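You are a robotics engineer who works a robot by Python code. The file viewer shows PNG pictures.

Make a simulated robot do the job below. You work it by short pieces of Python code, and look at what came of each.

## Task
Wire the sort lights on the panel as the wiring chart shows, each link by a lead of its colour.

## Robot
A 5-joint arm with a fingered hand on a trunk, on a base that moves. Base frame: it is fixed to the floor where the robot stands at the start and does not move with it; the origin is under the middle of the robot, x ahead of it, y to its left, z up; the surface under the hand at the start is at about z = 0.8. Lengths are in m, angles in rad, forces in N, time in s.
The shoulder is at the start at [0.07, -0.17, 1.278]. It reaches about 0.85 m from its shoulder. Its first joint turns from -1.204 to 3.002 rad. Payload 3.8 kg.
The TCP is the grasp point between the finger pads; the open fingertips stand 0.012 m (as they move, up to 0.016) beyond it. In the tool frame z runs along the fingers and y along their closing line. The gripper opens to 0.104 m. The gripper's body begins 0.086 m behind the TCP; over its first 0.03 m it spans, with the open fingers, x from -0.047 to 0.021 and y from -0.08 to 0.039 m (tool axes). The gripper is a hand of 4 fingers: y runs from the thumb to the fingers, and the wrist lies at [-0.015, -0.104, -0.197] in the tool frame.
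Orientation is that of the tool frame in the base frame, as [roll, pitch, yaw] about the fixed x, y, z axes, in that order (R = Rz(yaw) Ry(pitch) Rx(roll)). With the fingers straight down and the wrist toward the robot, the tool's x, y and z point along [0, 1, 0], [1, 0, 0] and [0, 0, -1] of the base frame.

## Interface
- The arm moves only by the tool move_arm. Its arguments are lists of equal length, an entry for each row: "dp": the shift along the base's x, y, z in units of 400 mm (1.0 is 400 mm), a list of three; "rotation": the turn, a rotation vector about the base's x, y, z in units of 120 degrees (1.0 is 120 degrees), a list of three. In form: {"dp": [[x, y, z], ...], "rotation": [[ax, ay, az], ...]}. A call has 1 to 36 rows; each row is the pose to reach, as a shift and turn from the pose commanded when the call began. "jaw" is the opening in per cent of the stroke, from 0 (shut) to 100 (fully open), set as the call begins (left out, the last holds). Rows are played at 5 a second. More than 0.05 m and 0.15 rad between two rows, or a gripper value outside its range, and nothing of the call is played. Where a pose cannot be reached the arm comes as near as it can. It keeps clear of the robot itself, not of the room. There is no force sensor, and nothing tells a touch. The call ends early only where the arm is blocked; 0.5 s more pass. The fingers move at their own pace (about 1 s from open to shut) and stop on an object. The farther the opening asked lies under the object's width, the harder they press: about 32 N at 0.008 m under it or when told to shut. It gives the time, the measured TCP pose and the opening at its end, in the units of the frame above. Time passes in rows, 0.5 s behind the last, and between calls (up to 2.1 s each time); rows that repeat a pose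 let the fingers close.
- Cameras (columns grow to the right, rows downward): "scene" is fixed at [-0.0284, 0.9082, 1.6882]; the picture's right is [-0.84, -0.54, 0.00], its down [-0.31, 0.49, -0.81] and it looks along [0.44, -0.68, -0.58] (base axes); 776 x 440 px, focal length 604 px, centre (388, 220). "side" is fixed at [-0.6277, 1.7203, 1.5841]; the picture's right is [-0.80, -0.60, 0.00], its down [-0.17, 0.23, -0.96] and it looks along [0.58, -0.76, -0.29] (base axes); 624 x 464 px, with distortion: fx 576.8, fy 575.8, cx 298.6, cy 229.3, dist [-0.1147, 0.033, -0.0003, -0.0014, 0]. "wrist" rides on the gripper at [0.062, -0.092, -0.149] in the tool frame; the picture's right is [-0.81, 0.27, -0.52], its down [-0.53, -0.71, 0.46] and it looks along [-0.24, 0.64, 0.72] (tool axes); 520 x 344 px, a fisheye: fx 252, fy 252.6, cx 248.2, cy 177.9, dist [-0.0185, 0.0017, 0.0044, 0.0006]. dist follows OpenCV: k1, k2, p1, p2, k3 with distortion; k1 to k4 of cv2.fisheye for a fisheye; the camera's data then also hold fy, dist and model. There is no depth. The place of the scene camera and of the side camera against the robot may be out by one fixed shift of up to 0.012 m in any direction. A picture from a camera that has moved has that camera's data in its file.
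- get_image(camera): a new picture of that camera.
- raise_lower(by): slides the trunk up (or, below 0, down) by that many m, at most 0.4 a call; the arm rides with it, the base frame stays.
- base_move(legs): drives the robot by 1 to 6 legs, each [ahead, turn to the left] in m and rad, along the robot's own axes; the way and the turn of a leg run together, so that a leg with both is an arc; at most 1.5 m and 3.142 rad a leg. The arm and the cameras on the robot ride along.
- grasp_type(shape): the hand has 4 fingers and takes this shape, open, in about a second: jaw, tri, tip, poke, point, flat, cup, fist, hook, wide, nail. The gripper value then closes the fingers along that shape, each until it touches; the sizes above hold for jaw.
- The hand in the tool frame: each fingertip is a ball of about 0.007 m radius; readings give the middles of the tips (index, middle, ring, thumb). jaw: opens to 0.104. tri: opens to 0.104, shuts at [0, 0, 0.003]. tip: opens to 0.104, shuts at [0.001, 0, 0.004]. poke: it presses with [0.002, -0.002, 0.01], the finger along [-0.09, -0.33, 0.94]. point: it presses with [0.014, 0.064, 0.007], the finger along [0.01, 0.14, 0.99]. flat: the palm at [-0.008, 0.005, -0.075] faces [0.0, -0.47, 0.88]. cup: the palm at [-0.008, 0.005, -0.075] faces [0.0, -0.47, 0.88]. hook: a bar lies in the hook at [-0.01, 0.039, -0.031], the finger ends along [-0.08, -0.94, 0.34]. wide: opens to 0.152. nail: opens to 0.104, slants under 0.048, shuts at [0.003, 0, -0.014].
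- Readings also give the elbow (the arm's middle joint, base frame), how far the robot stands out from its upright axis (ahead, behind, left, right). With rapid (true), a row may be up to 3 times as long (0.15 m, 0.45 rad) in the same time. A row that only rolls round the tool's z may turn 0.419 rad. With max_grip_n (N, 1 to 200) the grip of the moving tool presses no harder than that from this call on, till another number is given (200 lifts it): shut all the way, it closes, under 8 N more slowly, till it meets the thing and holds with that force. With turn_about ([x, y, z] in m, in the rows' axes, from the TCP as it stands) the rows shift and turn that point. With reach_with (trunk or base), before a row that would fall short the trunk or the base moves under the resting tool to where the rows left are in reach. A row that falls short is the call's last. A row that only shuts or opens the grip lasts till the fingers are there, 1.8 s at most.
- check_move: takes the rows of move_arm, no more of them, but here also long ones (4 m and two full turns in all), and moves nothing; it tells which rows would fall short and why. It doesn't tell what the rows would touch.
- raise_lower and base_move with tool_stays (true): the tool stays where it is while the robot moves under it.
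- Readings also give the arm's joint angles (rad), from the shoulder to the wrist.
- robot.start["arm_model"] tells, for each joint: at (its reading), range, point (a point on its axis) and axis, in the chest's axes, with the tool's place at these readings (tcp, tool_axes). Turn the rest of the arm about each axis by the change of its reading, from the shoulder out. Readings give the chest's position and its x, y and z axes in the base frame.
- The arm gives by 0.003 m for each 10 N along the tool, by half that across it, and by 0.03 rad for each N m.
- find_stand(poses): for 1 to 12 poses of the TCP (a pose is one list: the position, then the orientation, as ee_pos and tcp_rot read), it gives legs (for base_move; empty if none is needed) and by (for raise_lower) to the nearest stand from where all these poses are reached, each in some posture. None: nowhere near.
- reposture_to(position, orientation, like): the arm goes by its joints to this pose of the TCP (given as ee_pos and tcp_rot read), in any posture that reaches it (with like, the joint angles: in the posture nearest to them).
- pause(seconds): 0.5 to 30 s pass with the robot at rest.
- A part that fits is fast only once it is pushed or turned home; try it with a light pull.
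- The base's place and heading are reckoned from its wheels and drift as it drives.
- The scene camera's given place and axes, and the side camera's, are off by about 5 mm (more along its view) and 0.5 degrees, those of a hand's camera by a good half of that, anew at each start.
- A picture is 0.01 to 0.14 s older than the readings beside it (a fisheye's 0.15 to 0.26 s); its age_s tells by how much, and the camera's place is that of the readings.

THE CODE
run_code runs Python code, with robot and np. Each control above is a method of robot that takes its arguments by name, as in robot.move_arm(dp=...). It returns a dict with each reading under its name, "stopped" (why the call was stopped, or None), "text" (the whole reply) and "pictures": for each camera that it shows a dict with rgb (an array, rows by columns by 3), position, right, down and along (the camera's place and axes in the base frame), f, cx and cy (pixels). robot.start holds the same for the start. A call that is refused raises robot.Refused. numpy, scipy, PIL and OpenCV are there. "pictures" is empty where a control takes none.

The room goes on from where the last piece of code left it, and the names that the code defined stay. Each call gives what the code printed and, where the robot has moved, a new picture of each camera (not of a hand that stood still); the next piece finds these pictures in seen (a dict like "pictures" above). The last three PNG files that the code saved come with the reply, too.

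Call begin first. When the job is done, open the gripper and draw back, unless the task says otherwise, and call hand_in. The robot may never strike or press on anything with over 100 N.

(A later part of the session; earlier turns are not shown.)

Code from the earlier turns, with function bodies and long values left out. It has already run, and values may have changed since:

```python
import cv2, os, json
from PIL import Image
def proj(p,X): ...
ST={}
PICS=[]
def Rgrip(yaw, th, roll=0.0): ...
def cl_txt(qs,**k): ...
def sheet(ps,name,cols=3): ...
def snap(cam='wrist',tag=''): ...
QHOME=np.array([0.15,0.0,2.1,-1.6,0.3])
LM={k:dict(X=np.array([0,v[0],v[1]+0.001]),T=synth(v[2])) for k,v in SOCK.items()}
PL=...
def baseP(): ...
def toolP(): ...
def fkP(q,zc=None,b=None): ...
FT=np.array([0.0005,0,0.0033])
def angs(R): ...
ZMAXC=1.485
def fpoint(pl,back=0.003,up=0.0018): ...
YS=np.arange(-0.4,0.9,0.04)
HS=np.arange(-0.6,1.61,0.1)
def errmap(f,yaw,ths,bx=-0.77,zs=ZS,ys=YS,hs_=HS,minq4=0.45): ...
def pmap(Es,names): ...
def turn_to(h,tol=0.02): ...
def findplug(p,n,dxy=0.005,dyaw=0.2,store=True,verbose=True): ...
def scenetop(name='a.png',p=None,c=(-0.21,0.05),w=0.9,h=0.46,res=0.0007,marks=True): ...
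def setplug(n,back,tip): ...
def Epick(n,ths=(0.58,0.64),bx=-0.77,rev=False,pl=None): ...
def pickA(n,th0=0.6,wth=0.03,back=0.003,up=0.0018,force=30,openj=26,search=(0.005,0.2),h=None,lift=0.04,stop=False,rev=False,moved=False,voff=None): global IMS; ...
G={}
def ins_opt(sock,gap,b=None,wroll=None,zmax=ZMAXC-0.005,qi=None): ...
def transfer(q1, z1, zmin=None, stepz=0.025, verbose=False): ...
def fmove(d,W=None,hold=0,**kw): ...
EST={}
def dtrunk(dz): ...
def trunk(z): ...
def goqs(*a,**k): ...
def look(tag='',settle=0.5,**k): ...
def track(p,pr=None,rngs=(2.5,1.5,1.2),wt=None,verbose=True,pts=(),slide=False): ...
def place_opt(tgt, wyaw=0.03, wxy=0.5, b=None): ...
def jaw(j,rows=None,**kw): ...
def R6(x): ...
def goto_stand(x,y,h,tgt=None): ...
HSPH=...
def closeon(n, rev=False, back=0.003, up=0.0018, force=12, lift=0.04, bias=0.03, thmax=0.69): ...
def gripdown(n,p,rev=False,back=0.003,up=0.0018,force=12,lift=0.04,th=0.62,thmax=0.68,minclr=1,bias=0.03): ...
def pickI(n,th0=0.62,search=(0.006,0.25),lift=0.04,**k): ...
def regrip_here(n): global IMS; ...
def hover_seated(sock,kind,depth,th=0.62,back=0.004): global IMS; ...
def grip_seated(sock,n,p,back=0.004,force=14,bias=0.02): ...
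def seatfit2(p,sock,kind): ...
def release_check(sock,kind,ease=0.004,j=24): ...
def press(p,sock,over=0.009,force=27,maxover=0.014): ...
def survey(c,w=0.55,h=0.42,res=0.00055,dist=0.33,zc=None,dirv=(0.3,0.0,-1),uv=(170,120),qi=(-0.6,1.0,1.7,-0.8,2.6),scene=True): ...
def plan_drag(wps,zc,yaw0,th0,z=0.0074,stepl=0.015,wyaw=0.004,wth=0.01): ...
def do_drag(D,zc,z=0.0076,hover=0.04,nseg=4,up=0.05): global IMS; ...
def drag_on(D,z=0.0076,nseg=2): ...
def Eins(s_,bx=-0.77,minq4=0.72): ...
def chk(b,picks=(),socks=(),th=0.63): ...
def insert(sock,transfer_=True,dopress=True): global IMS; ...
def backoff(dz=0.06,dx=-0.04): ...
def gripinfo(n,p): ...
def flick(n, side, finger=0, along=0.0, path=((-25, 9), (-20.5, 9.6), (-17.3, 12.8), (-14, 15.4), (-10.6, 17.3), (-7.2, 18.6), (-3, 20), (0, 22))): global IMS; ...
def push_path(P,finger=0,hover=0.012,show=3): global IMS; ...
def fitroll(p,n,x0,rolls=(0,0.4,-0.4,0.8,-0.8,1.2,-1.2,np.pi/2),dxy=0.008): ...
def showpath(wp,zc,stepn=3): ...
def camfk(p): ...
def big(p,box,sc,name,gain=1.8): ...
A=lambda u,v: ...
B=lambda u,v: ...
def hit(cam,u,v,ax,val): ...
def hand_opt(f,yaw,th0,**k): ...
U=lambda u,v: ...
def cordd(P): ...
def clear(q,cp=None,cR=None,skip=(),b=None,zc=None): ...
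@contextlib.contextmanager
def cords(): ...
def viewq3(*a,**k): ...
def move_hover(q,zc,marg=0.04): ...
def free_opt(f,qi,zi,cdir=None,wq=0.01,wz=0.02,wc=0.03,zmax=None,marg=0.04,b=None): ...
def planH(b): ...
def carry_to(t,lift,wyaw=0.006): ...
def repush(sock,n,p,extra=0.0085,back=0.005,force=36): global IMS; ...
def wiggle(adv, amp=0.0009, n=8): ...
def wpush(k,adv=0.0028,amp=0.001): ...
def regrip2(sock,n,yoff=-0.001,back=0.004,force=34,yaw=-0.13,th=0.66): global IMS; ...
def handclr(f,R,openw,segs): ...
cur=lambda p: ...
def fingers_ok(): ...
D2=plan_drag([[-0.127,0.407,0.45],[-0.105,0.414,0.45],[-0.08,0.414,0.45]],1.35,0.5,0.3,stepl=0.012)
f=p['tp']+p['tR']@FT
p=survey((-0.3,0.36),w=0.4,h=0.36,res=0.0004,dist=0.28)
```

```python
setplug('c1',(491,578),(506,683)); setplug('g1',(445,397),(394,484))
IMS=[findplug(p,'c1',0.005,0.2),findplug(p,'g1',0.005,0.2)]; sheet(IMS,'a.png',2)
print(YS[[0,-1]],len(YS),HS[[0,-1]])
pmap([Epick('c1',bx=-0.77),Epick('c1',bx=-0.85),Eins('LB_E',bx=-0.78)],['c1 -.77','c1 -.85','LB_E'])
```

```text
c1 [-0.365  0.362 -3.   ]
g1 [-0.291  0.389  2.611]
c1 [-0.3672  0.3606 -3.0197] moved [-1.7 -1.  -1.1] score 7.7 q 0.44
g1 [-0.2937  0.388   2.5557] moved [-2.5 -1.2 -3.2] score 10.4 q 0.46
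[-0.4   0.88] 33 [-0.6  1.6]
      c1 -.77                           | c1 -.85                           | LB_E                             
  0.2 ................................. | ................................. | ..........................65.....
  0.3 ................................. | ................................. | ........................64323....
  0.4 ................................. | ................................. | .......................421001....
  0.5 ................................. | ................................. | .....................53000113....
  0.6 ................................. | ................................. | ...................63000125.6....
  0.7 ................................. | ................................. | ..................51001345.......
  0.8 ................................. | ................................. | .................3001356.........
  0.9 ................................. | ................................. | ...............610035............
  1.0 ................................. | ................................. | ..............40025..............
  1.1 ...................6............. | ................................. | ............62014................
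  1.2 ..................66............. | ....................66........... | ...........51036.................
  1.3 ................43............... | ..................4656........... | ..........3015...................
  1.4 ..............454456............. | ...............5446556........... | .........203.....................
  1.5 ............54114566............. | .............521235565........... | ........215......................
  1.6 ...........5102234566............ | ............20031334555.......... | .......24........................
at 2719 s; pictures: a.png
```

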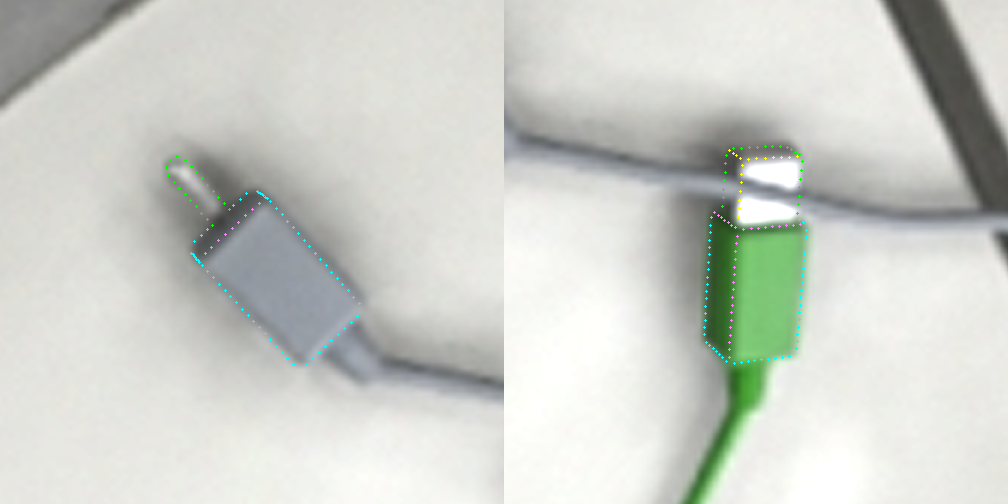

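```python
H2_=np.arange(0.8,2.5,0.1)
def pmap2(Es,names,hh):
    print('      '+' | '.join(n.ljust(len(YS)) for n in names))
    for i,h in enumerate(hh):
        l=[''.join('%d'%np.ceil(e/0.04) if e<0.24 else '.' for e in E[i]) for E in Es]
        if any(x.strip('.') for x in l): print('%5.1f '%h+' | '.join(l))
pl=PL['c1']
pmap2([errmap(fpoint(pl),pl[2],(0.58,0.64),bx=bx,hs_=H2_) for bx in (-0.77,-0.82,-0.87)],['-.77','-.82','-.87'],H2_)
print(QHOME)
```

```text
-.77                              | -.82                              | -.87                             
  1.1 ...................6............. | ................................. | .................................
  1.2 ..................66............. | ....................6............ | ....................66...........
  1.3 ................43............... | ................5345............. | ..................3656...........
  1.4 ..............454456............. | ...............54455............. | ...............534555............
  1.5 ............54114566............. | ............6521235556........... | .............4501335566..........
  1.6 ...........5102234566............ | ...........6102233456666......... | ............2322133445...........
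  1.7 .........5200001244556........... | ..........4000123334565.......... | ..........60011012334............
  1.8 ........30000012234445........... | ........6300000113233............ | .........2000000112..............
  1.9 .......200000010223444........... | .......30000000012222............ | ........1000000001...............
  2.0 .....600000000000122............. | ......3000000000001.............. | ......60000000012................
  2.1 ....3000000000000011............. | .....3000000001111............... | .......43423234..................
  2.2 ...5000000000001112.............. | .....64302132333................. | .................................
  2.3 ....6201122233343................ | .......6656565................... | .................................
  2.4 ......6655565565................. | ................................. | .................................
[ 0.15  0.    2.1  -1.6   0.3 ]
at 2719 s; pictures: none, as the robot has not moved
```

```python
chk(np.array([-0.78,0.22,1.9]),['c1'],[]); chk(np.array([-0.78,0.22,1.02]),[],['LB_E'])
p=goto_stand(-0.78,0.22,1.02)
```

```text
stand [-0.78  0.22  1.9 ]
   c1 q [-1.1   0.81  1.02  1.01  1.28] zc 1.355 err [0.1 0.1 0. ] dyaw -0.01 th 0.59 roll -0.01 [(3, 'g1:ring'), (12, 'table')] [(0.035, 'palm2'), (0.168, 'fore'), (0.917, 'upper')]
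stand [-0.78  0.22  1.02]
   LB_E q [ 0.03  0.84  1.43 -1.72  2.66] zc 1.434 err [-0. -0.  0.] dyaw 0.00 th 0.63 roll 0.00
   LB_E q [ 0.2   0.83  1.2  -1.64  2.51] zc 1.437 err [-0. -0.  0.] dyaw 0.00 th 0.55 roll 0.00
  path [(0.063, 'tip'), (0.08, 'tip')] ends (0.081, 'tip') (0.328, 'palm')
base [-0.7771  0.2223  1.022 ] t 2734.2
view q [-0.14  0.66  1.7  -0.56 -2.  ] tcp [-0.104  0.441  1.043] cam [-0.2    0.289  1.089] pix [ -70. -147.] [(0.184, 'palm2'), (0.043, 'tip'), (0.758, 'upper')]
  path [(0.125, 'tip'), (0.043, 'tip')] ends (0.237, 'tip') (0.043, 'tip')
loc n=11 med=0.08 max=0.15 dcam [ 0.9 -4.6 -0.2] seg [-0.7916 -0.0401 -0.0138]
base [-0.7773  0.2206  1.017 ]
at 2743 s; pictures: scene, wrist, side
```

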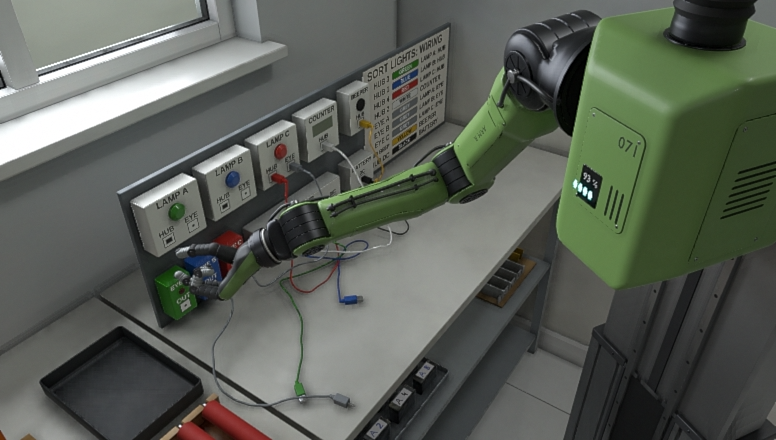

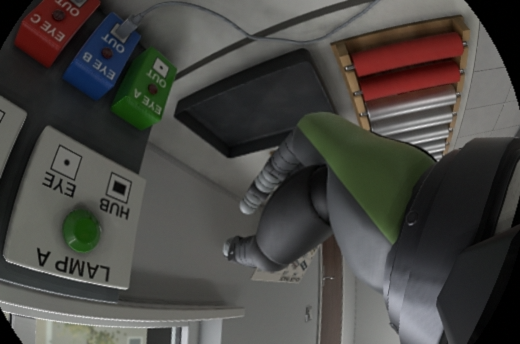

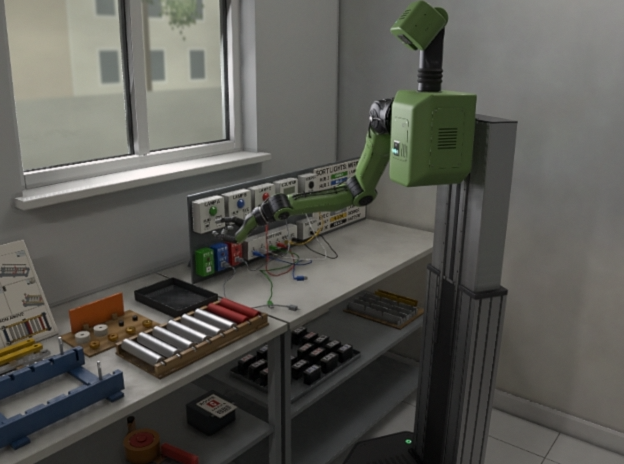

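```python
move_hover(np.array(QHOME),1.42); turn_to(1.9); EST.clear(); print(baseP())
p=pickA('c1',th0=0.6,stop=True,search=(0.012,0.2))
```

```text
path [(0.126, 'tip'), (0.04, 'tip')] ends (0.037, 'tip') (0.238, 'tip')
[-0.7772  0.2207  1.8879]
pick c1 q [-1.1   0.82  1.04  0.99  1.3 ] zc 1.356 err [-0.  0.  0.] dyaw -0.00 th 0.60 roll -0.00
  path [(0.012, 'tip'), (0.054, 'fore')] ends (0.427, 'upper') (0.054, 'fore')
Traceback (most recent call last):
  File "code45", line 11, in pickA
    move_hover(h['q']+dq,h['zc']+hover,marg=0.03)
    ~~~~~~~~~~^^^^^^^^^^^^^^^^^^^^^^^^^^^^^^^^^^^
  File "code202", line 30, in move_hover
    goqs(wp); trunk(zc)
    ~~~~^^^^
  File "code59", line 20, in goqs
    EST.clear(); r=_goqs(*a,**k); est_fuse(); return r
                   ~~~~~^^^^^^^^
  File "code13", line 8, in goqs
    if minc is not None and min(x[0] for x in c)<minc: raise Exception('clearance '+str(c))
                                                       ^^^^^^^^^^^^^^^^^^^^^^^^^^^^^^^^^^^^
Exception: clearance [(0.012, 'tip'), (0.147, 'fore'), (0.917, 'upper')]
at 2753 s; pictures: scene, wrist, side
```

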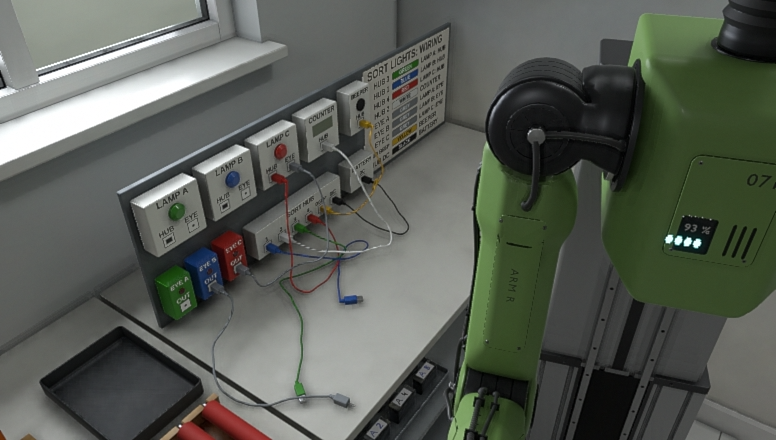

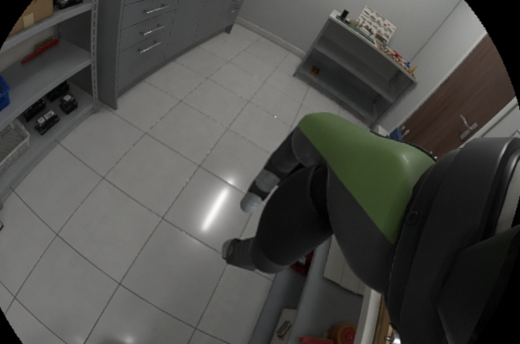

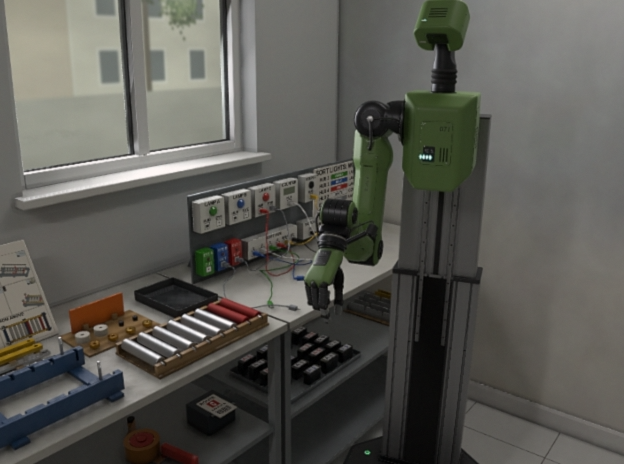

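```python
print(ST['q'],ST['cp'])
h=hand_opt(fpoint(PL['c1'],0.003,0.0018),PL['c1'][2],0.6,wth=0.03,zmax=ZMAXC-0.04)
showpath([[-0.5,0.9,1.7,-0.2,1.0],h['q']],1.47,stepn=4)
```

```text
[ 0.152  0.002  2.094 -1.604  0.293] [0.0105 0.261  1.4214]
[ 0.11  0.06  2.07 -1.52  0.34] [-0.773  0.749  1.082] maxX -0.579 [(0.335, 'upper'), (0.58, 'upper'), (1.055, 'upper')]
[-0.05  0.28  1.97 -1.17  0.51] [-0.685  0.77   1.03 ] maxX -0.492 [(0.285, 'fore'), (0.492, 'upper'), (1.041, 'upper')]
[-0.21  0.51  1.87 -0.81  0.69] [-0.604  0.774  1.001] maxX -0.411 [(0.211, 'tip'), (0.412, 'upper'), (1.029, 'upper')]
[-0.38  0.73  1.77 -0.46  0.87] [-0.54   0.765  0.992] maxX -0.342 [(0.154, 'tip'), (0.352, 'upper'), (1.024, 'upper')]
[-0.5  0.9  1.7 -0.2  1. ] [-0.505  0.751  0.995] maxX -0.302 [(0.134, 'tip'), (0.327, 'upper'), (1.026, 'upper')]
[-0.54  0.89  1.66 -0.13  1.02] [-0.498  0.733  0.979] maxX -0.300 [(0.117, 'tip'), (0.326, 'upper'), (1.022, 'upper')]
[-0.69  0.87  1.49  0.17  1.09] [-0.465  0.648  0.927] maxX -0.295 [(0.057, 'tip'), (0.313, 'fore'), (0.991, 'upper')]
[-0.84  0.85  1.33  0.47  1.17] [-0.427  0.549  0.9  ] maxX -0.264 [(0.025, 'tip'), (0.264, 'fore'), (0.961, 'upper')]
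[-0.99  0.83  1.17  0.77  1.25] [-0.389  0.442  0.904] maxX -0.208 [(0.035, 'tip'), (0.208, 'fore'), (0.932, 'upper')]
[-1.1   0.82  1.04  0.99  1.3 ] [-0.362  0.361  0.927] maxX -0.168 [(0.115, 'tip'), (0.168, 'fore'), (0.913, 'upper')]
at 2753 s; pictures: none, as the robot has not moved
```

```python
showpath([[-0.5,0.9,2.0,-0.2,1.0],[-1.12,0.9,1.55,0.9,1.3],h['q']],1.47,stepn=4)
```

```text
[ 0.11  0.07  2.09 -1.5   0.34] [-0.77   0.751  1.088] maxX -0.577 [(0.333, 'upper'), (0.577, 'upper'), (1.054, 'upper')]
[-0.08  0.32  2.06 -1.1   0.55] [-0.686  0.777  1.066] maxX -0.477 [(0.287, 'fore'), (0.477, 'upper'), (1.038, 'upper')]
[-0.27  0.58  2.03 -0.7   0.75] [-0.636  0.779  1.07 ] maxX -0.387 [(0.276, 'tip'), (0.39, 'upper'), (1.027, 'upper')]
[-0.45  0.84  2.01 -0.3   0.95] [-0.624  0.753  1.082] maxX -0.316 [(0.272, 'tip'), (0.334, 'upper'), (1.024, 'upper')]
[-0.5  0.9  2.  -0.2  1. ] [-0.626  0.741  1.085] maxX -0.302 [(0.275, 'thumb'), (0.327, 'upper'), (1.026, 'upper')]
[-0.55  0.9   1.97 -0.12  1.02] [-0.622  0.724  1.069] maxX -0.299 [(0.258, 'thumb'), (0.325, 'upper'), (1.021, 'upper')]
[-0.74  0.9   1.83  0.22  1.12] [-0.599  0.64   1.016] maxX -0.288 [(0.2, 'thumb'), (0.323, 'upper'), (0.989, 'upper')]
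[-0.93  0.9   1.69  0.56  1.21] [-0.567  0.541  0.991] maxX -0.278 [(0.158, 'thumb'), (0.316, 'fore'), (0.959, 'upper')]
[-1.12  0.9   1.55  0.9   1.3 ] [-0.528  0.435  0.998] maxX -0.270 [(0.144, 'ring'), (0.278, 'fore'), (0.935, 'upper')]
[-1.12  0.9   1.55  0.9   1.3 ] [-0.528  0.435  0.998] maxX -0.270 [(0.144, 'ring'), (0.278, 'fore'), (0.935, 'upper')]
[-1.12  0.89  1.48  0.91  1.3 ] [-0.504  0.428  0.984] maxX -0.261 [(0.123, 'ring'), (0.261, 'fore'), (0.931, 'upper')]
[-1.11  0.84  1.19  0.96  1.3 ] [-0.408  0.389  0.94 ] maxX -0.197 [(0.126, 'tip'), (0.197, 'fore'), (0.919, 'upper')]
[-1.1   0.82  1.04  0.99  1.3 ] [-0.362  0.361  0.927] maxX -0.168 [(0.115, 'tip'), (0.168, 'fore'), (0.913, 'upper')]
at 2753 s; pictures: none, as the robot has not moved
```

```python
trunk(1.47); goqs([np.array([-0.5,0.9,2.0,-0.2,1.0]),np.array([-1.12,0.9,1.55,0.9,1.3]),h['q']]); p=look(); 
IMS=[findplug(p,'c1',0.012,0.2,store=False)]; sheet(IMS,'b.png',1)
```

```text
localize: too few 0
c1 [-0.3663  0.3589 -2.978 ] moved [ 0.9 -1.7  2.4] score 8.7 q 0.50
at 2763 s; pictures: scene, wrist, side, b.png
```

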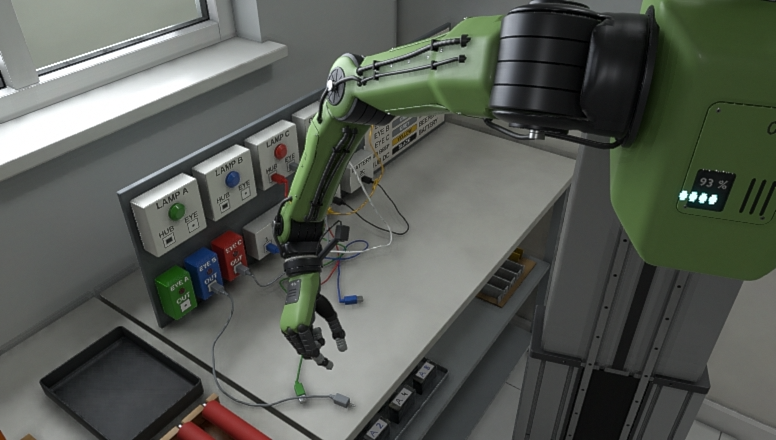

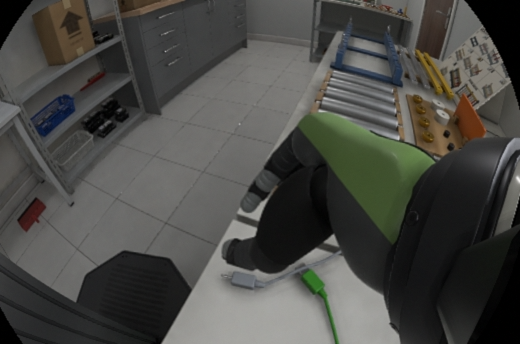

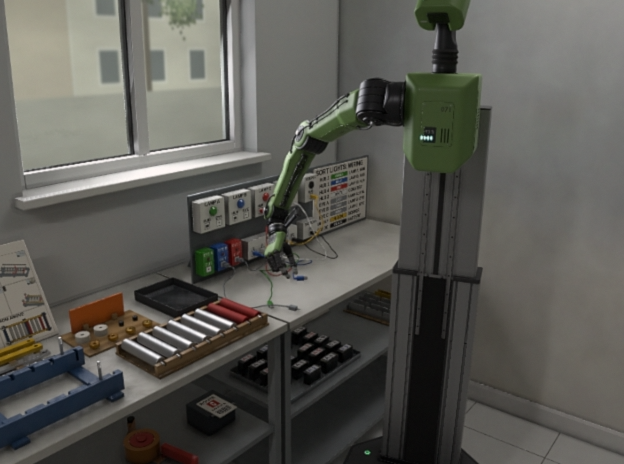

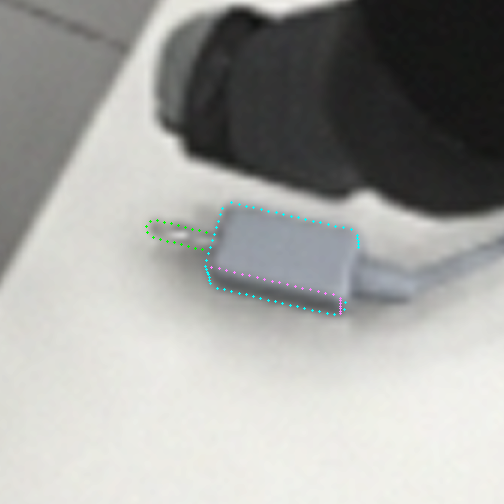

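```python
p=pickA('c1',th0=0.61,stop=True,search=(0.006,0.2))
```

```text
pick c1 q [-1.1   0.82  1.04  1.    1.31] zc 1.353 err [0. 0. 0.] dyaw -0.00 th 0.61 roll -0.00
  path [(0.115, 'tip'), (0.086, 'fore')] ends (0.101, 'fore') (0.086, 'fore')
localize: too few 0
c1 [-0.3654  0.3582 -2.9839] moved [ 1.8 -2.4  2.1] score 9.1 q 0.48
at 2766 s; pictures: scene, wrist, side, a.png
```

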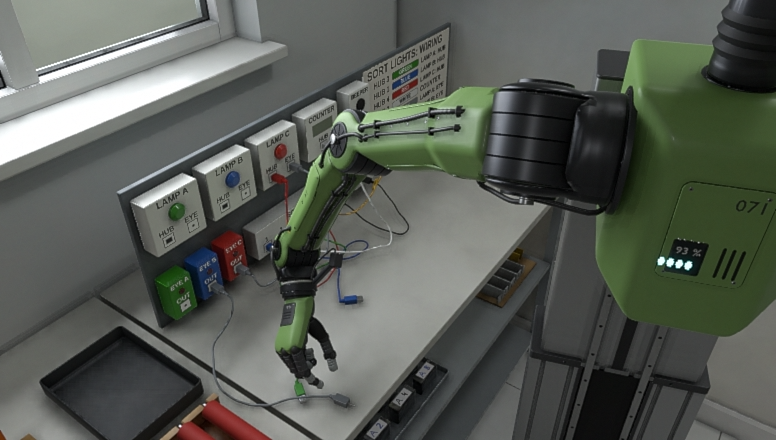

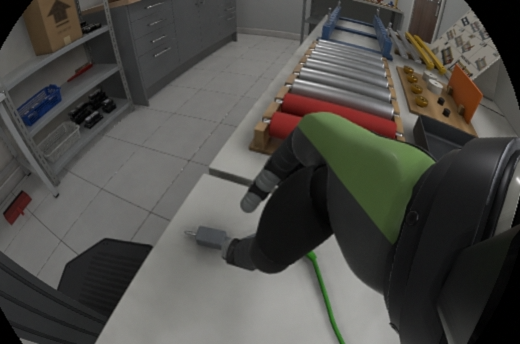

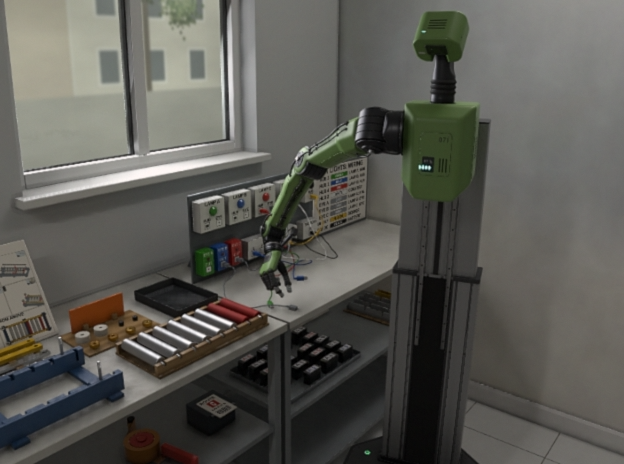

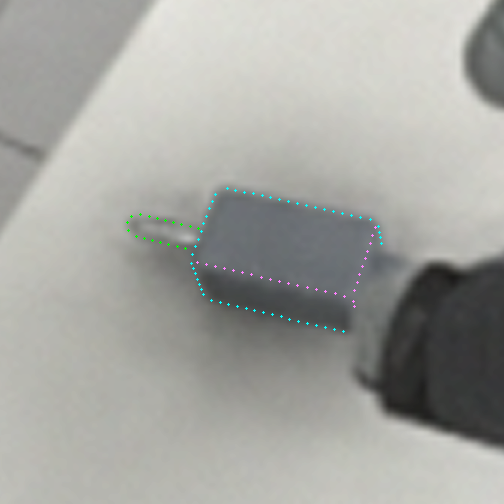

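```python
p=gripdown('c1',p,th=0.61); gripinfo('c1',p)
```

```text
replan q [-1.1   0.81  1.05  0.96  1.22] zc 1.363 err [0.2 0.3 0. ] dyaw -0.02 th 0.53 roll -0.02
clear [(6, 'g1:ring'), (15, 'table')]
localize: too few 0
  align d [-0.8 -0.   0. ] dR [-25.  -5.  17.] dz 0.0 left [-0. 15. -1.]
localize: too few 0
err(along,left,up) [-0.1 -0.1 20.5] dyaw -0.001 th 0.52 roll 0.001
localize: too few 0
c1 [-0.3649  0.3579 -2.9579] moved [ 0.5 -0.3  1.5] score 0.0 q 0.24
err(along,left,up) [ 0.5 -0.4  0.1] dyaw -0.027 th 0.52 roll 0.001
  square: dz -3.7 left [-0.013  0.001 -0.002]
localize: too few 0
c1 [-0.3652  0.3575 -2.9525] moved [-0.3 -0.5  0.3] score 0.0 q 0.24
err(along,left,up) [-0.5 -0.3 -0. ] dyaw -0.007 th 0.52 roll -0.011
grip 0.0095 [0.0009, 0.0111, 0.004] [0.0006, -0.015, 0.0023]
localize: too few 0
c1 [-0.3649  0.3553 -2.922 ] moved [ 0.2 -2.1  1.7] score 4.0 q 0.32
localize: too few 0
grip 0.0096
grip: pinch in plug frame [-3.8 -2.2  1.8] yaw in hand 0.013 q 0.32
  inhand d(mm) [-0.2  0.2 -0. ] rot(deg r,p,y) [ 0.   0.2 -0.2] q 0.50
skew -0.009 pinch [-3.6 -2.4  1.8] th 0.52
at 2778 s; pictures: scene, wrist, side, a.png, g.png
```

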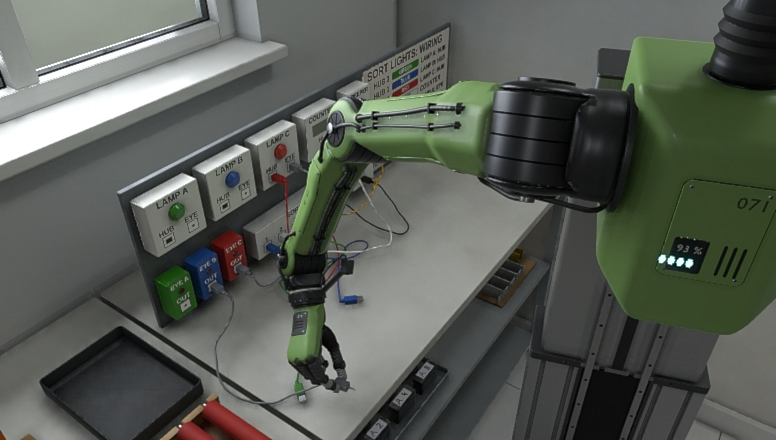

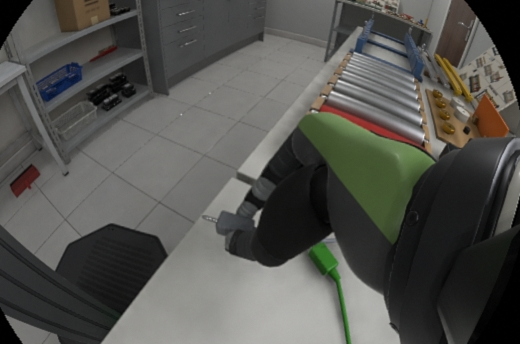

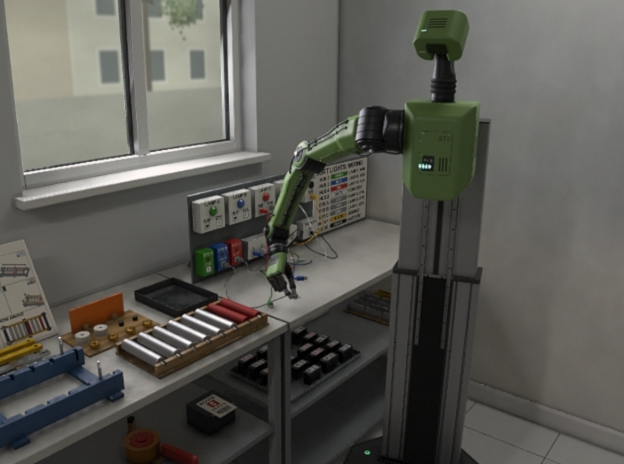

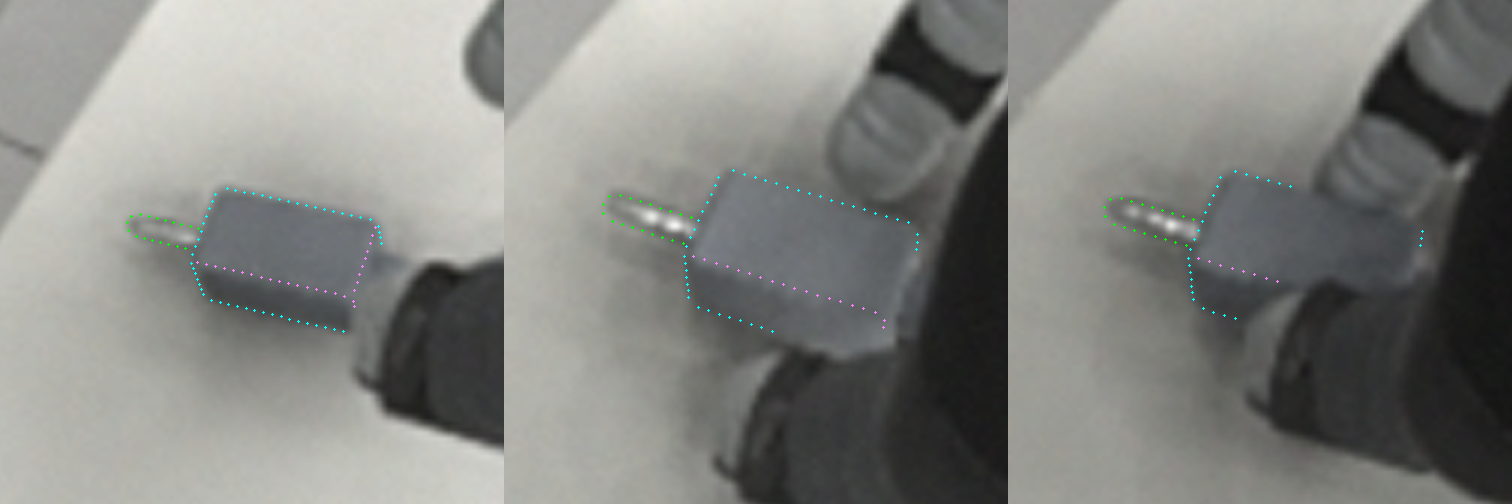

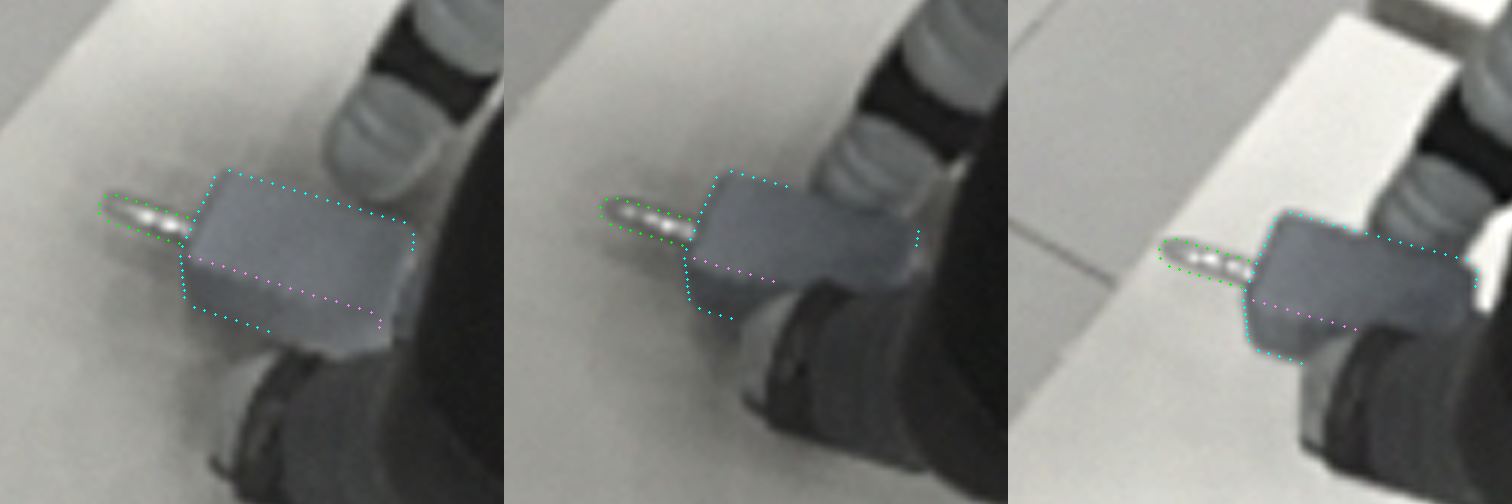

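```python
bI=np.array([-0.7773,0.2206,1.02])
for g in (0.08,0.02,-0.012): ins_opt('LB_E',g,b=bI)
```

```text
ins LB_E q [-0.08  0.76  1.54 -1.82  2.69] zc 1.480 err [ 0.  0. -0.] [-1. -0. -0.] [(0.225, 'ring'), (0.114, 'cam'), (0.758, 'upper')]
ins LB_E q [ 0.08  0.78  1.3  -1.68  2.59] zc 1.474 err [-0. -0.  0.] [0. 0. 0.] [(0.225, 'ring'), (0.055, 'thumb'), (0.787, 'upper')]
ins LB_E q [ 0.17  0.81  1.21 -1.65  2.51] zc 1.452 err [-0. -0.  0.] [0. 0. 0.] [(0.225, 'ring'), (0.023, 'thumb'), (0.802, 'upper')]
at 2778 s; pictures: none, as the robot has not moved
```

```python
print({k:np.round(v['X'],3).tolist() for k,v in LM.items()})
print(HSPH)
dome=[([-0.002,0.2223,1.052],[-0.010,0.2223,1.052],0.011)]
for th in (0.62,0.52,0.45):
    f=LM['LB_E']['X']+[-0.013-0.003,0,0.002]
    print(th,handclr(f,Rgrip(0,th),0.012,dome),handclr(f,Rgrip(0,th),0.025,dome))
```

```text
{'LA_H': [-0.0, 0.385, 1.017], 'LA_E': [-0.0, 0.329, 1.017], 'LB_H': [-0.0, 0.25, 1.017], 'LB_E': [-0.0, 0.195, 1.017], 'LC_H': [-0.0, 0.116, 1.018], 'LC_E': [0.0, 0.06, 1.017], 'CNT': [-0.0, -0.052, 1.018], 'BPR': [-0.0, -0.192, 1.018], 'EA': [0.0, 0.387, 0.858], 'EB': [0.0, 0.317, 0.858], 'EC': [-0.0, 0.247, 0.858], 'H1': [-0.0, 0.158, 0.858], 'H2': [-0.0, 0.112, 0.858], 'H3': [-0.0, 0.066, 0.858], 'H4': [-0.0, 0.02, 0.858], 'HB': [-0.0, -0.026, 0.858], 'HD': [-0.0, -0.072, 0.858], 'BAT': [-0.0, -0.192, 0.858], 't0': [0.0, 0.376, 1.094], 't1': [0.0, 0.34, 1.094], 't2': [0.0, 0.241, 1.094], 't3': [0.0, 0.204, 1.094], 't4': [-0.0, 0.106, 1.095], 't5': [0.0, 0.069, 1.095], 't6': [0.0, -0.029, 1.095], 't7': [0.0, -0.075, 1.095], 't8': [0.0, -0.176, 1.095], 't9': [0.0, -0.207, 1.095], 't10': [-0.0, -0.021, 1.065], 't11': [0.0, -0.083, 1.065], 't12': [0.0, 0.385, 1.037], 't13': [0.0, 0.33, 1.037], 't14': [0.0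, 0.251, 1.037], 't15': [0.0, 0.195, 1.037], 't16': [-0.0, 0.116, 1.037], 't17': [0.0, 0.06, 1.037], 't18': [0.0, -0.052, 1.037], 't19': [-0.0, -0.192, 1.037], 't20': [-0.0, 0.387, 0.914], 't21': [-0.0, 0.318, 0.914], 't22': [-0.0, 0.247, 0.914], 't23': [0.0, 0.387, 0.878], 't24': [0.0, 0.318, 0.878], 't25': [0.0, 0.247, 0.878], 't26': [0.0, 0.069, 0.9], 't27': [0.0, 0.013, 0.9], 't28': [0.0, 0.157, 0.878], 't29': [0.0, 0.112, 0.878], 't30': [0.0, 0.066, 0.878], 't31': [0.0, 0.02, 0.878], 't32': [0.0, -0.026, 0.878], 't33': [0.0, -0.071, 0.878], 't34': [0.0, -0.171, 0.9], 't35': [0.0, -0.212, 0.9], 't36': [0.0, -0.192, 0.878]}
[((-0.028, 0.02, -0.035), 0.012, 'ring'), ((-0.028, 0.035, -0.05), 0.012, 'ring2'), ((-0.028, 0.0, -0.04), 0.01, 'ring3'), ((-0.011, 0.02, -0.03), 0.011, 'mid')]
0.62 ([(5, 'tip2')], 'panel 9') ([(4, 'tip2')], 'panel 9')
0.52 ([(3, 'tip3')], 'panel 9') ([(3, 'tip2')], 'panel 9')
0.45 ([(1, 'tip3')], 'panel 9') ([(1, 'tip2')], 'panel 9')
at 2778 s; pictures: none, as the robot has not moved
```

```python
c=[(i,pp) for i,pp in enumerate(PICS) if pp['cam']=='wrist' and pp.get('ok')]
def domeov(pp,Y,Z=1.063,r=0.0125,h=0.006,sc=8,half=40):
    cam=pp['P']; c=proj(cam,np.array([[-0.005,Y,Z]]))[0]; x0,y0=int(c[0]-half),int(c[1]-half); x0=max(x0,0);y0=max(y0,0)
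    im=np.array(Image.fromarray(np.clip(255*(pp['rgb'][y0:y0+2*half,x0:x0+2*half]/255.)**0.7*1.2,0,255).astype(np.uint8)).resize((2*half*sc,2*half*sc),Image.LANCZOS))
    a=np.linspace(0,6.283,40)
    for X,rr,col in [(0,r,(255,0,255)),(-0.01,r,(0,255,255)),(-0.02,r*0.3,(255,255,0))]:
        for u in proj(cam,np.c_[np.full(40,X),Y+rr*np.cos(a),Z+rr*np.sin(a)]): cv2.circle(im,(int((u[0]-x0+0.5)*sc),int((u[1]-y0+0.5)*sc)),1,col,-1)
    return im
cand=[]
for i,pp in c:
    for Y in (0.357,0.2223,0.088):
        P0=np.array([-0.005,Y,1.063]); d=P0-pp['P']['position']; u=proj(pp['P'],P0[None])[0]
        if d@pp['P']['along']>0 and 45<u[0]<215 and 45<u[1]<300 and np.linalg.norm(d)<0.25: cand.append((abs(d[0])/np.linalg.norm(d),i,Y,np.linalg.norm(d)))
cand.sort(); print(cand[:3],cand[-2:])
sheet([domeov(PICS[i],Y) for _,i,Y,_ in (cand[0],cand[len(cand)//2],cand[-1])],'a.png',3)
```

```text
[(np.float64(0.3104087373359189), 565, 0.088, np.float64(0.1408285408699962)), (np.float64(0.32473636175781667), 564, 0.088, np.float64(0.1405913557602849)), (np.float64(0.3340782075580533), 574, 0.088, np.float64(0.14096017741417835))] [(np.float64(0.9317396088413245), 758, 0.357, np.float64(0.21144251653915824)), (np.float64(0.974430297218149), 308, 0.088, np.float64(0.24374120443117003))]
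at 2778 s; pictures: a.png
```

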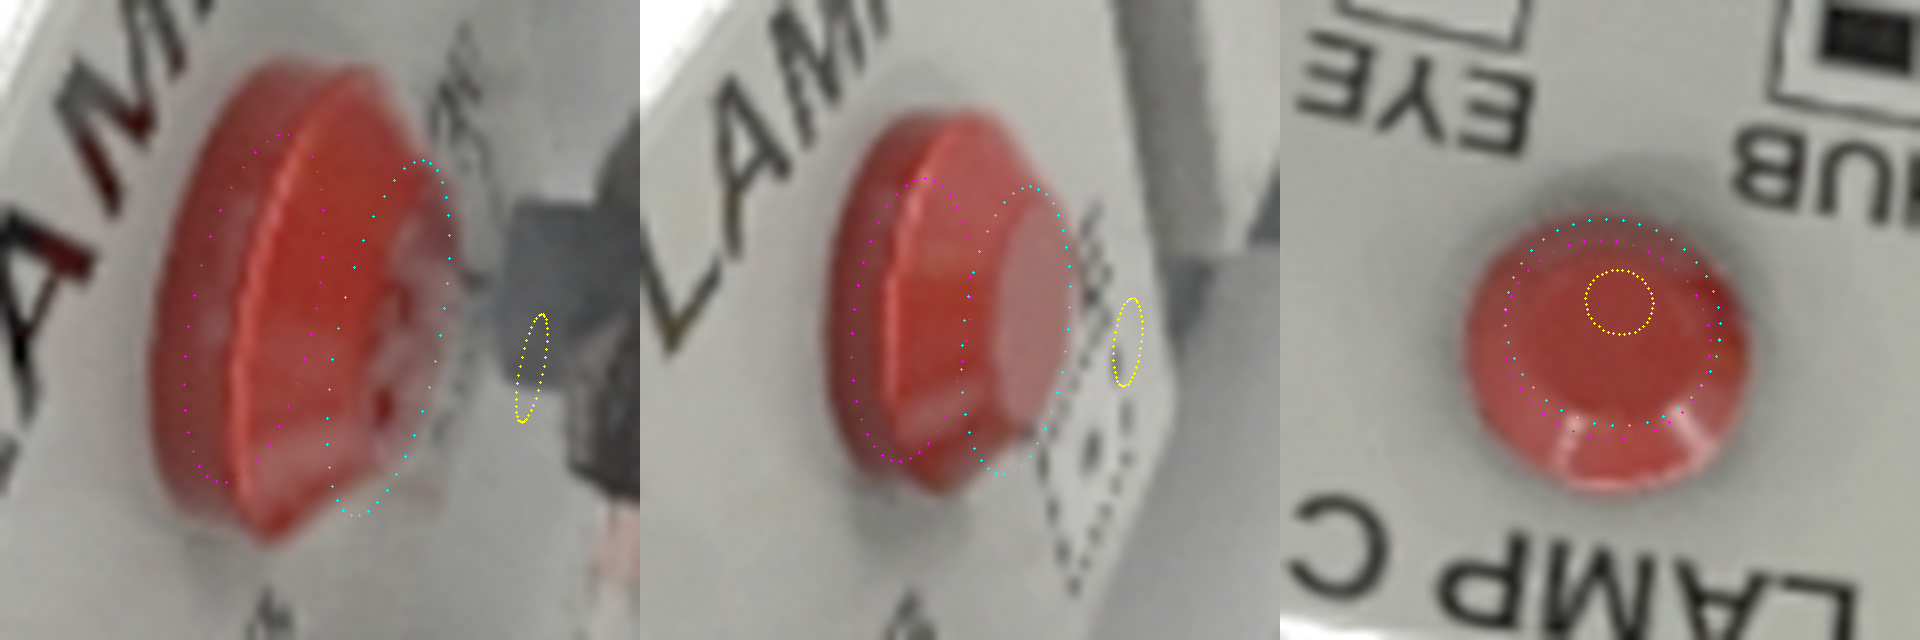

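```python
for hh,t in [(1.9,(-0.30,0.42,2.9)),(1.6,(-0.28,0.40,2.4)),(1.6,(-0.28,0.42,2.0)),(1.3,(-0.26,0.40,1.6)),(1.3,(-0.26,0.42,1.2)),(1.02,(-0.22,0.30,0.6)),(1.02,(-0.18,0.25,0.2))]:
    print(hh,t,end=' '); place_opt(t,wyaw=0.006,wxy=0.3,b=np.array([-0.7773,0.2206,hh]))
```

```text
1.9 (-0.3, 0.42, 2.9) place q [-0.77  0.72  0.62  0.96  1.48] zc 1.411 err [ 0. -0. -0.] dyaw 0.00 th 0.52 roll 0.00 want th 0.52
1.6 (-0.28, 0.4, 2.4) place q [-0.65  0.72  0.91  0.51  1.57] zc 1.440 err [ 0.1  0.  -0. ] dyaw 0.06 th 0.52 roll 0.00 want th 0.52
1.6 (-0.28, 0.42, 2.0) place q [-0.63  0.72  0.94  0.44  1.61] zc 1.440 err [ 0.4  0.3 -0.1] dyaw 0.42 th 0.53 roll 0.01 want th 0.52
1.3 (-0.26, 0.4, 1.6) place q [-0.95  1.4   2.27 -1.36  2.95] zc 1.212 err [0.  0.5 0. ] dyaw -0.31 th 0.50 roll 0.00 want th 0.52
1.3 (-0.26, 0.42, 1.2) place q [-0.68  1.1   2.26 -1.5   2.63] zc 1.208 err [ 0. -0.  0.] dyaw 0.00 th 0.52 roll 0.00 want th 0.52
1.02 (-0.22, 0.3, 0.6) place q [-0.29  0.85  2.32 -1.96  2.4 ] zc 1.157 err [ 0.1 -0.1  0. ] dyaw 0.07 th 0.52 roll 0.00 want th 0.52
1.02 (-0.18, 0.25, 0.2) place q [-0.25  0.8   2.04 -1.96  2.6 ] zc 1.211 err [ 0.2 -0.2  0. ] dyaw 0.11 th 0.52 roll 0.00 want th 0.52
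at 2778 s; pictures: none, as the robot has not moved
```

```python
qa=ST['q'].copy(); qb=np.array([-0.08,0.76,1.54,-1.82,2.69])
plan=[]; qi=qa
for hh,f,t in [(1.888,(-0.33,0.42,0.97),0.1),(1.67,(-0.31,0.42,0.99),0.25),(1.45,(-0.29,0.41,1.0),0.45),(1.23,(-0.27,0.39,1.02),0.7),(1.02,(-0.2,0.28,1.02),0.9)]:
    b=np.array([-0.7773,0.2206,hh]); print(hh,end=' ')
    q,z=free_opt(np.array(f),qa+(qb-qa)*t,1.46,b=b,wq=0.02,zmax=1.47); plan.append((hh,q,z))
    b2=b+[0,0,-0.22]; p_,R_=fkP(q,z,b2); print('     after turn',p_.round(3),'dist EB %.2f'%np.linalg.norm(p_-[-0.04,0.317,0.858]),cl_txt([q],b=b2,zc=z))
```

```text
1.888 f [-0.33  0.42  0.97] q [-1.1   1.01  0.99  1.11  1.43] zc 1.470 err [-0.  0. -1.] cord [ 0.96  0.24 -0.11] hand [-0.57 -0.15 -0.8 ]
     after turn [-0.295  0.318  0.971] dist EB 0.28 [(0.158, 'tip'), (0.106, 'fore'), (0.869, 'upper')]
1.67 f [-0.31  0.42  0.99] q [-1.09  1.23  1.19  0.9   1.69] zc 1.470 err [-0.  1. -2.] cord [ 0.99  0.03 -0.15] hand [-0.62 -0.12 -0.78]
     after turn [-0.275  0.314  0.99 ] dist EB 0.27 [(0.175, 'tip'), (0.101, 'fore'), (0.825, 'upper')]
1.45 f [-0.29  0.41  1.  ] q [-0.98  1.28  1.36  0.63  2.  ] zc 1.470 err [-0.  1. -3.] cord [ 0.89 -0.4  -0.21] hand [-0.67  0.12 -0.73]
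     after turn [-0.258  0.299  0.999] dist EB 0.26 [(0.182, 'tip'), (0.128, 'fore'), (0.741, 'upper')]
1.23 f [-0.27  0.39  1.02] q [-0.66  0.97  2.14 -1.22  2.26] zc 1.470 err [ 1.  1. -2.] cord [-0.15 -0.98  0.11] hand [ 0.02  0.4  -0.91]
     after turn [-0.245  0.274  1.021] dist EB 0.27 [(0.207, 'tip'), (0.208, 'palm2'), (0.64, 'upper')]
1.02 f [-0.2   0.28  1.02] q [-0.27  0.7   1.97 -1.73  2.53] zc 1.470 err [ 1.  0. -1.] cord [-0.9  -0.44  0.04] hand [ 0.37  0.3  -0.88]
     after turn [-0.202  0.152  1.022] dist EB 0.28 [(0.206, 'tip'), (0.187, 'tip'), (0.651, 'upper')]
at 2778 s; pictures: none, as the robot has not moved
```

```python
jaw(0,rows=2,max_grip_n=18); dtrunk(1.47-ST['cp'][2])
for (hh,q,z),hn in zip(plan[:3],(1.67,1.45,1.23)):
    transfer(q,z); turn_to(hn,0.03); EST.clear(); p=look(); print(baseP().round(3),toolP()[0].round(3),ST['r']['grip_width'])
IMS=[track(p)]; sheet(IMS,'a.png',1)
```

```text
localize: too few 0
[-0.776  0.22   1.67 ] [-0.294  0.319  0.97 ] 0.0113
localize: too few 0
[-0.776  0.221  1.454] [-0.274  0.316  0.993] 0.0106
loc n=5 med=0.04 max=0.05 dcam [-2.8  3.   0.4] seg [-0.795  -0.0364 -0.0158]
[-0.779  0.224  1.232] [-0.259  0.303  0.998] 0.0098
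  inhand d(mm) [-0.   0.1 -0. ] rot(deg r,p,y) [-0.3 -3.9 -0.9] q 0.49
at 2794 s; pictures: scene, wrist, side, a.png
```

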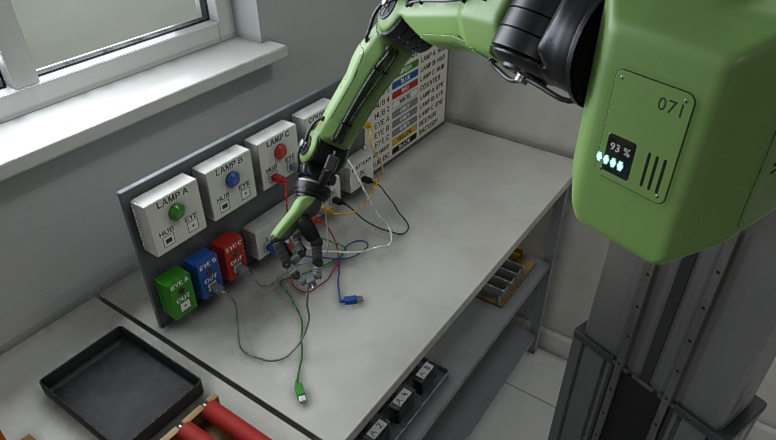

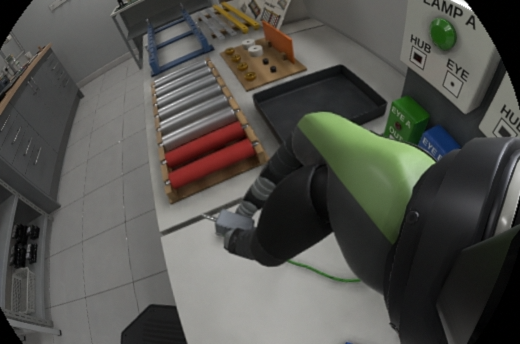

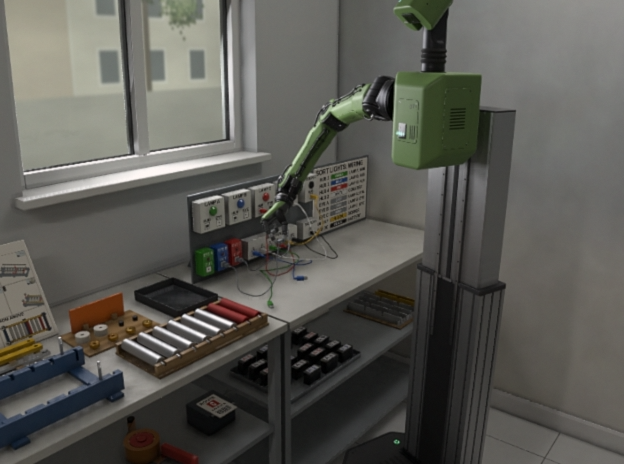

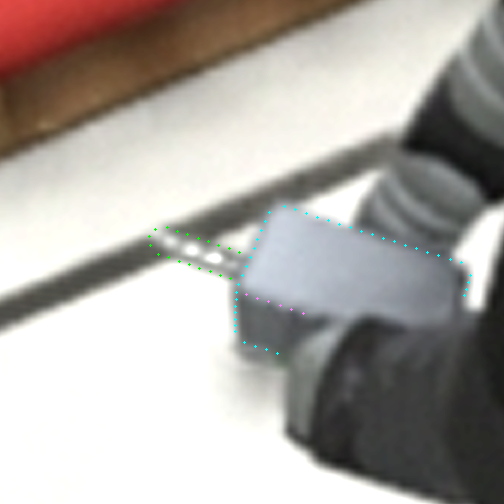

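```python
transfer(plan[3][1],plan[3][2],verbose=True); turn_to(1.02,0.02); EST.clear(); p=look(); print(baseP().round(3))
transfer(plan[4][1],plan[4][2],verbose=True); p=look(); IMS=[track(p)]; sheet(IMS,'a.png',1); print('th',angs(G['R'].T),ST['r']['grip_width'])
for g in (0.08,0.02,-0.012): ins_opt('LB_E',g)
```

```text
[-0.264  0.333  0.992]
    [-0.266  0.364  0.995]
    [-0.269  0.379  1.014]
    [-0.271  0.396  1.019]
loc n=30 med=0.10 max=0.26 dcam [ 2.9 -1.9  1.1] seg [-0.7913 -0.0398 -0.0128]
[-0.776  0.221  1.026]
    [-0.221  0.285  1.017]
    [-0.198  0.284  1.019]
loc n=26 med=0.07 max=0.28 dcam [-0.   0.2  0.5] seg [-0.7915 -0.0398 -0.0128]
  inhand d(mm) [-0.  -0.3  0.1] rot(deg r,p,y) [-0.1 -1.3 -0.3] q 0.34
th (np.float64(-0.007163844723272157), np.float64(0.4968138113335855), np.float64(-0.008915534603032583)) 0.0104
ins LB_E q [-0.07  0.76  1.52 -1.84  2.66] zc 1.480 err [ 0.  0. -0.] [-2.5 -0.  -0. ] [(0.226, 'ring'), (0.11, 'cam'), (0.763, 'upper')]
ins LB_E q [ 0.09  0.78  1.27 -1.68  2.56] zc 1.480 err [ 0.  0. -0.] [-0.9 -0.  -0. ] [(0.226, 'ring'), (0.054, 'thumb'), (0.793, 'upper')]
ins LB_E q [ 0.19  0.8   1.15 -1.62  2.5 ] zc 1.467 err [-0. -0.  0.] [0. 0. 0.] [(0.226, 'ring'), (0.022, 'thumb'), (0.81, 'upper')]
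at 2811 s; pictures: scene, wrist, side, a.png
```

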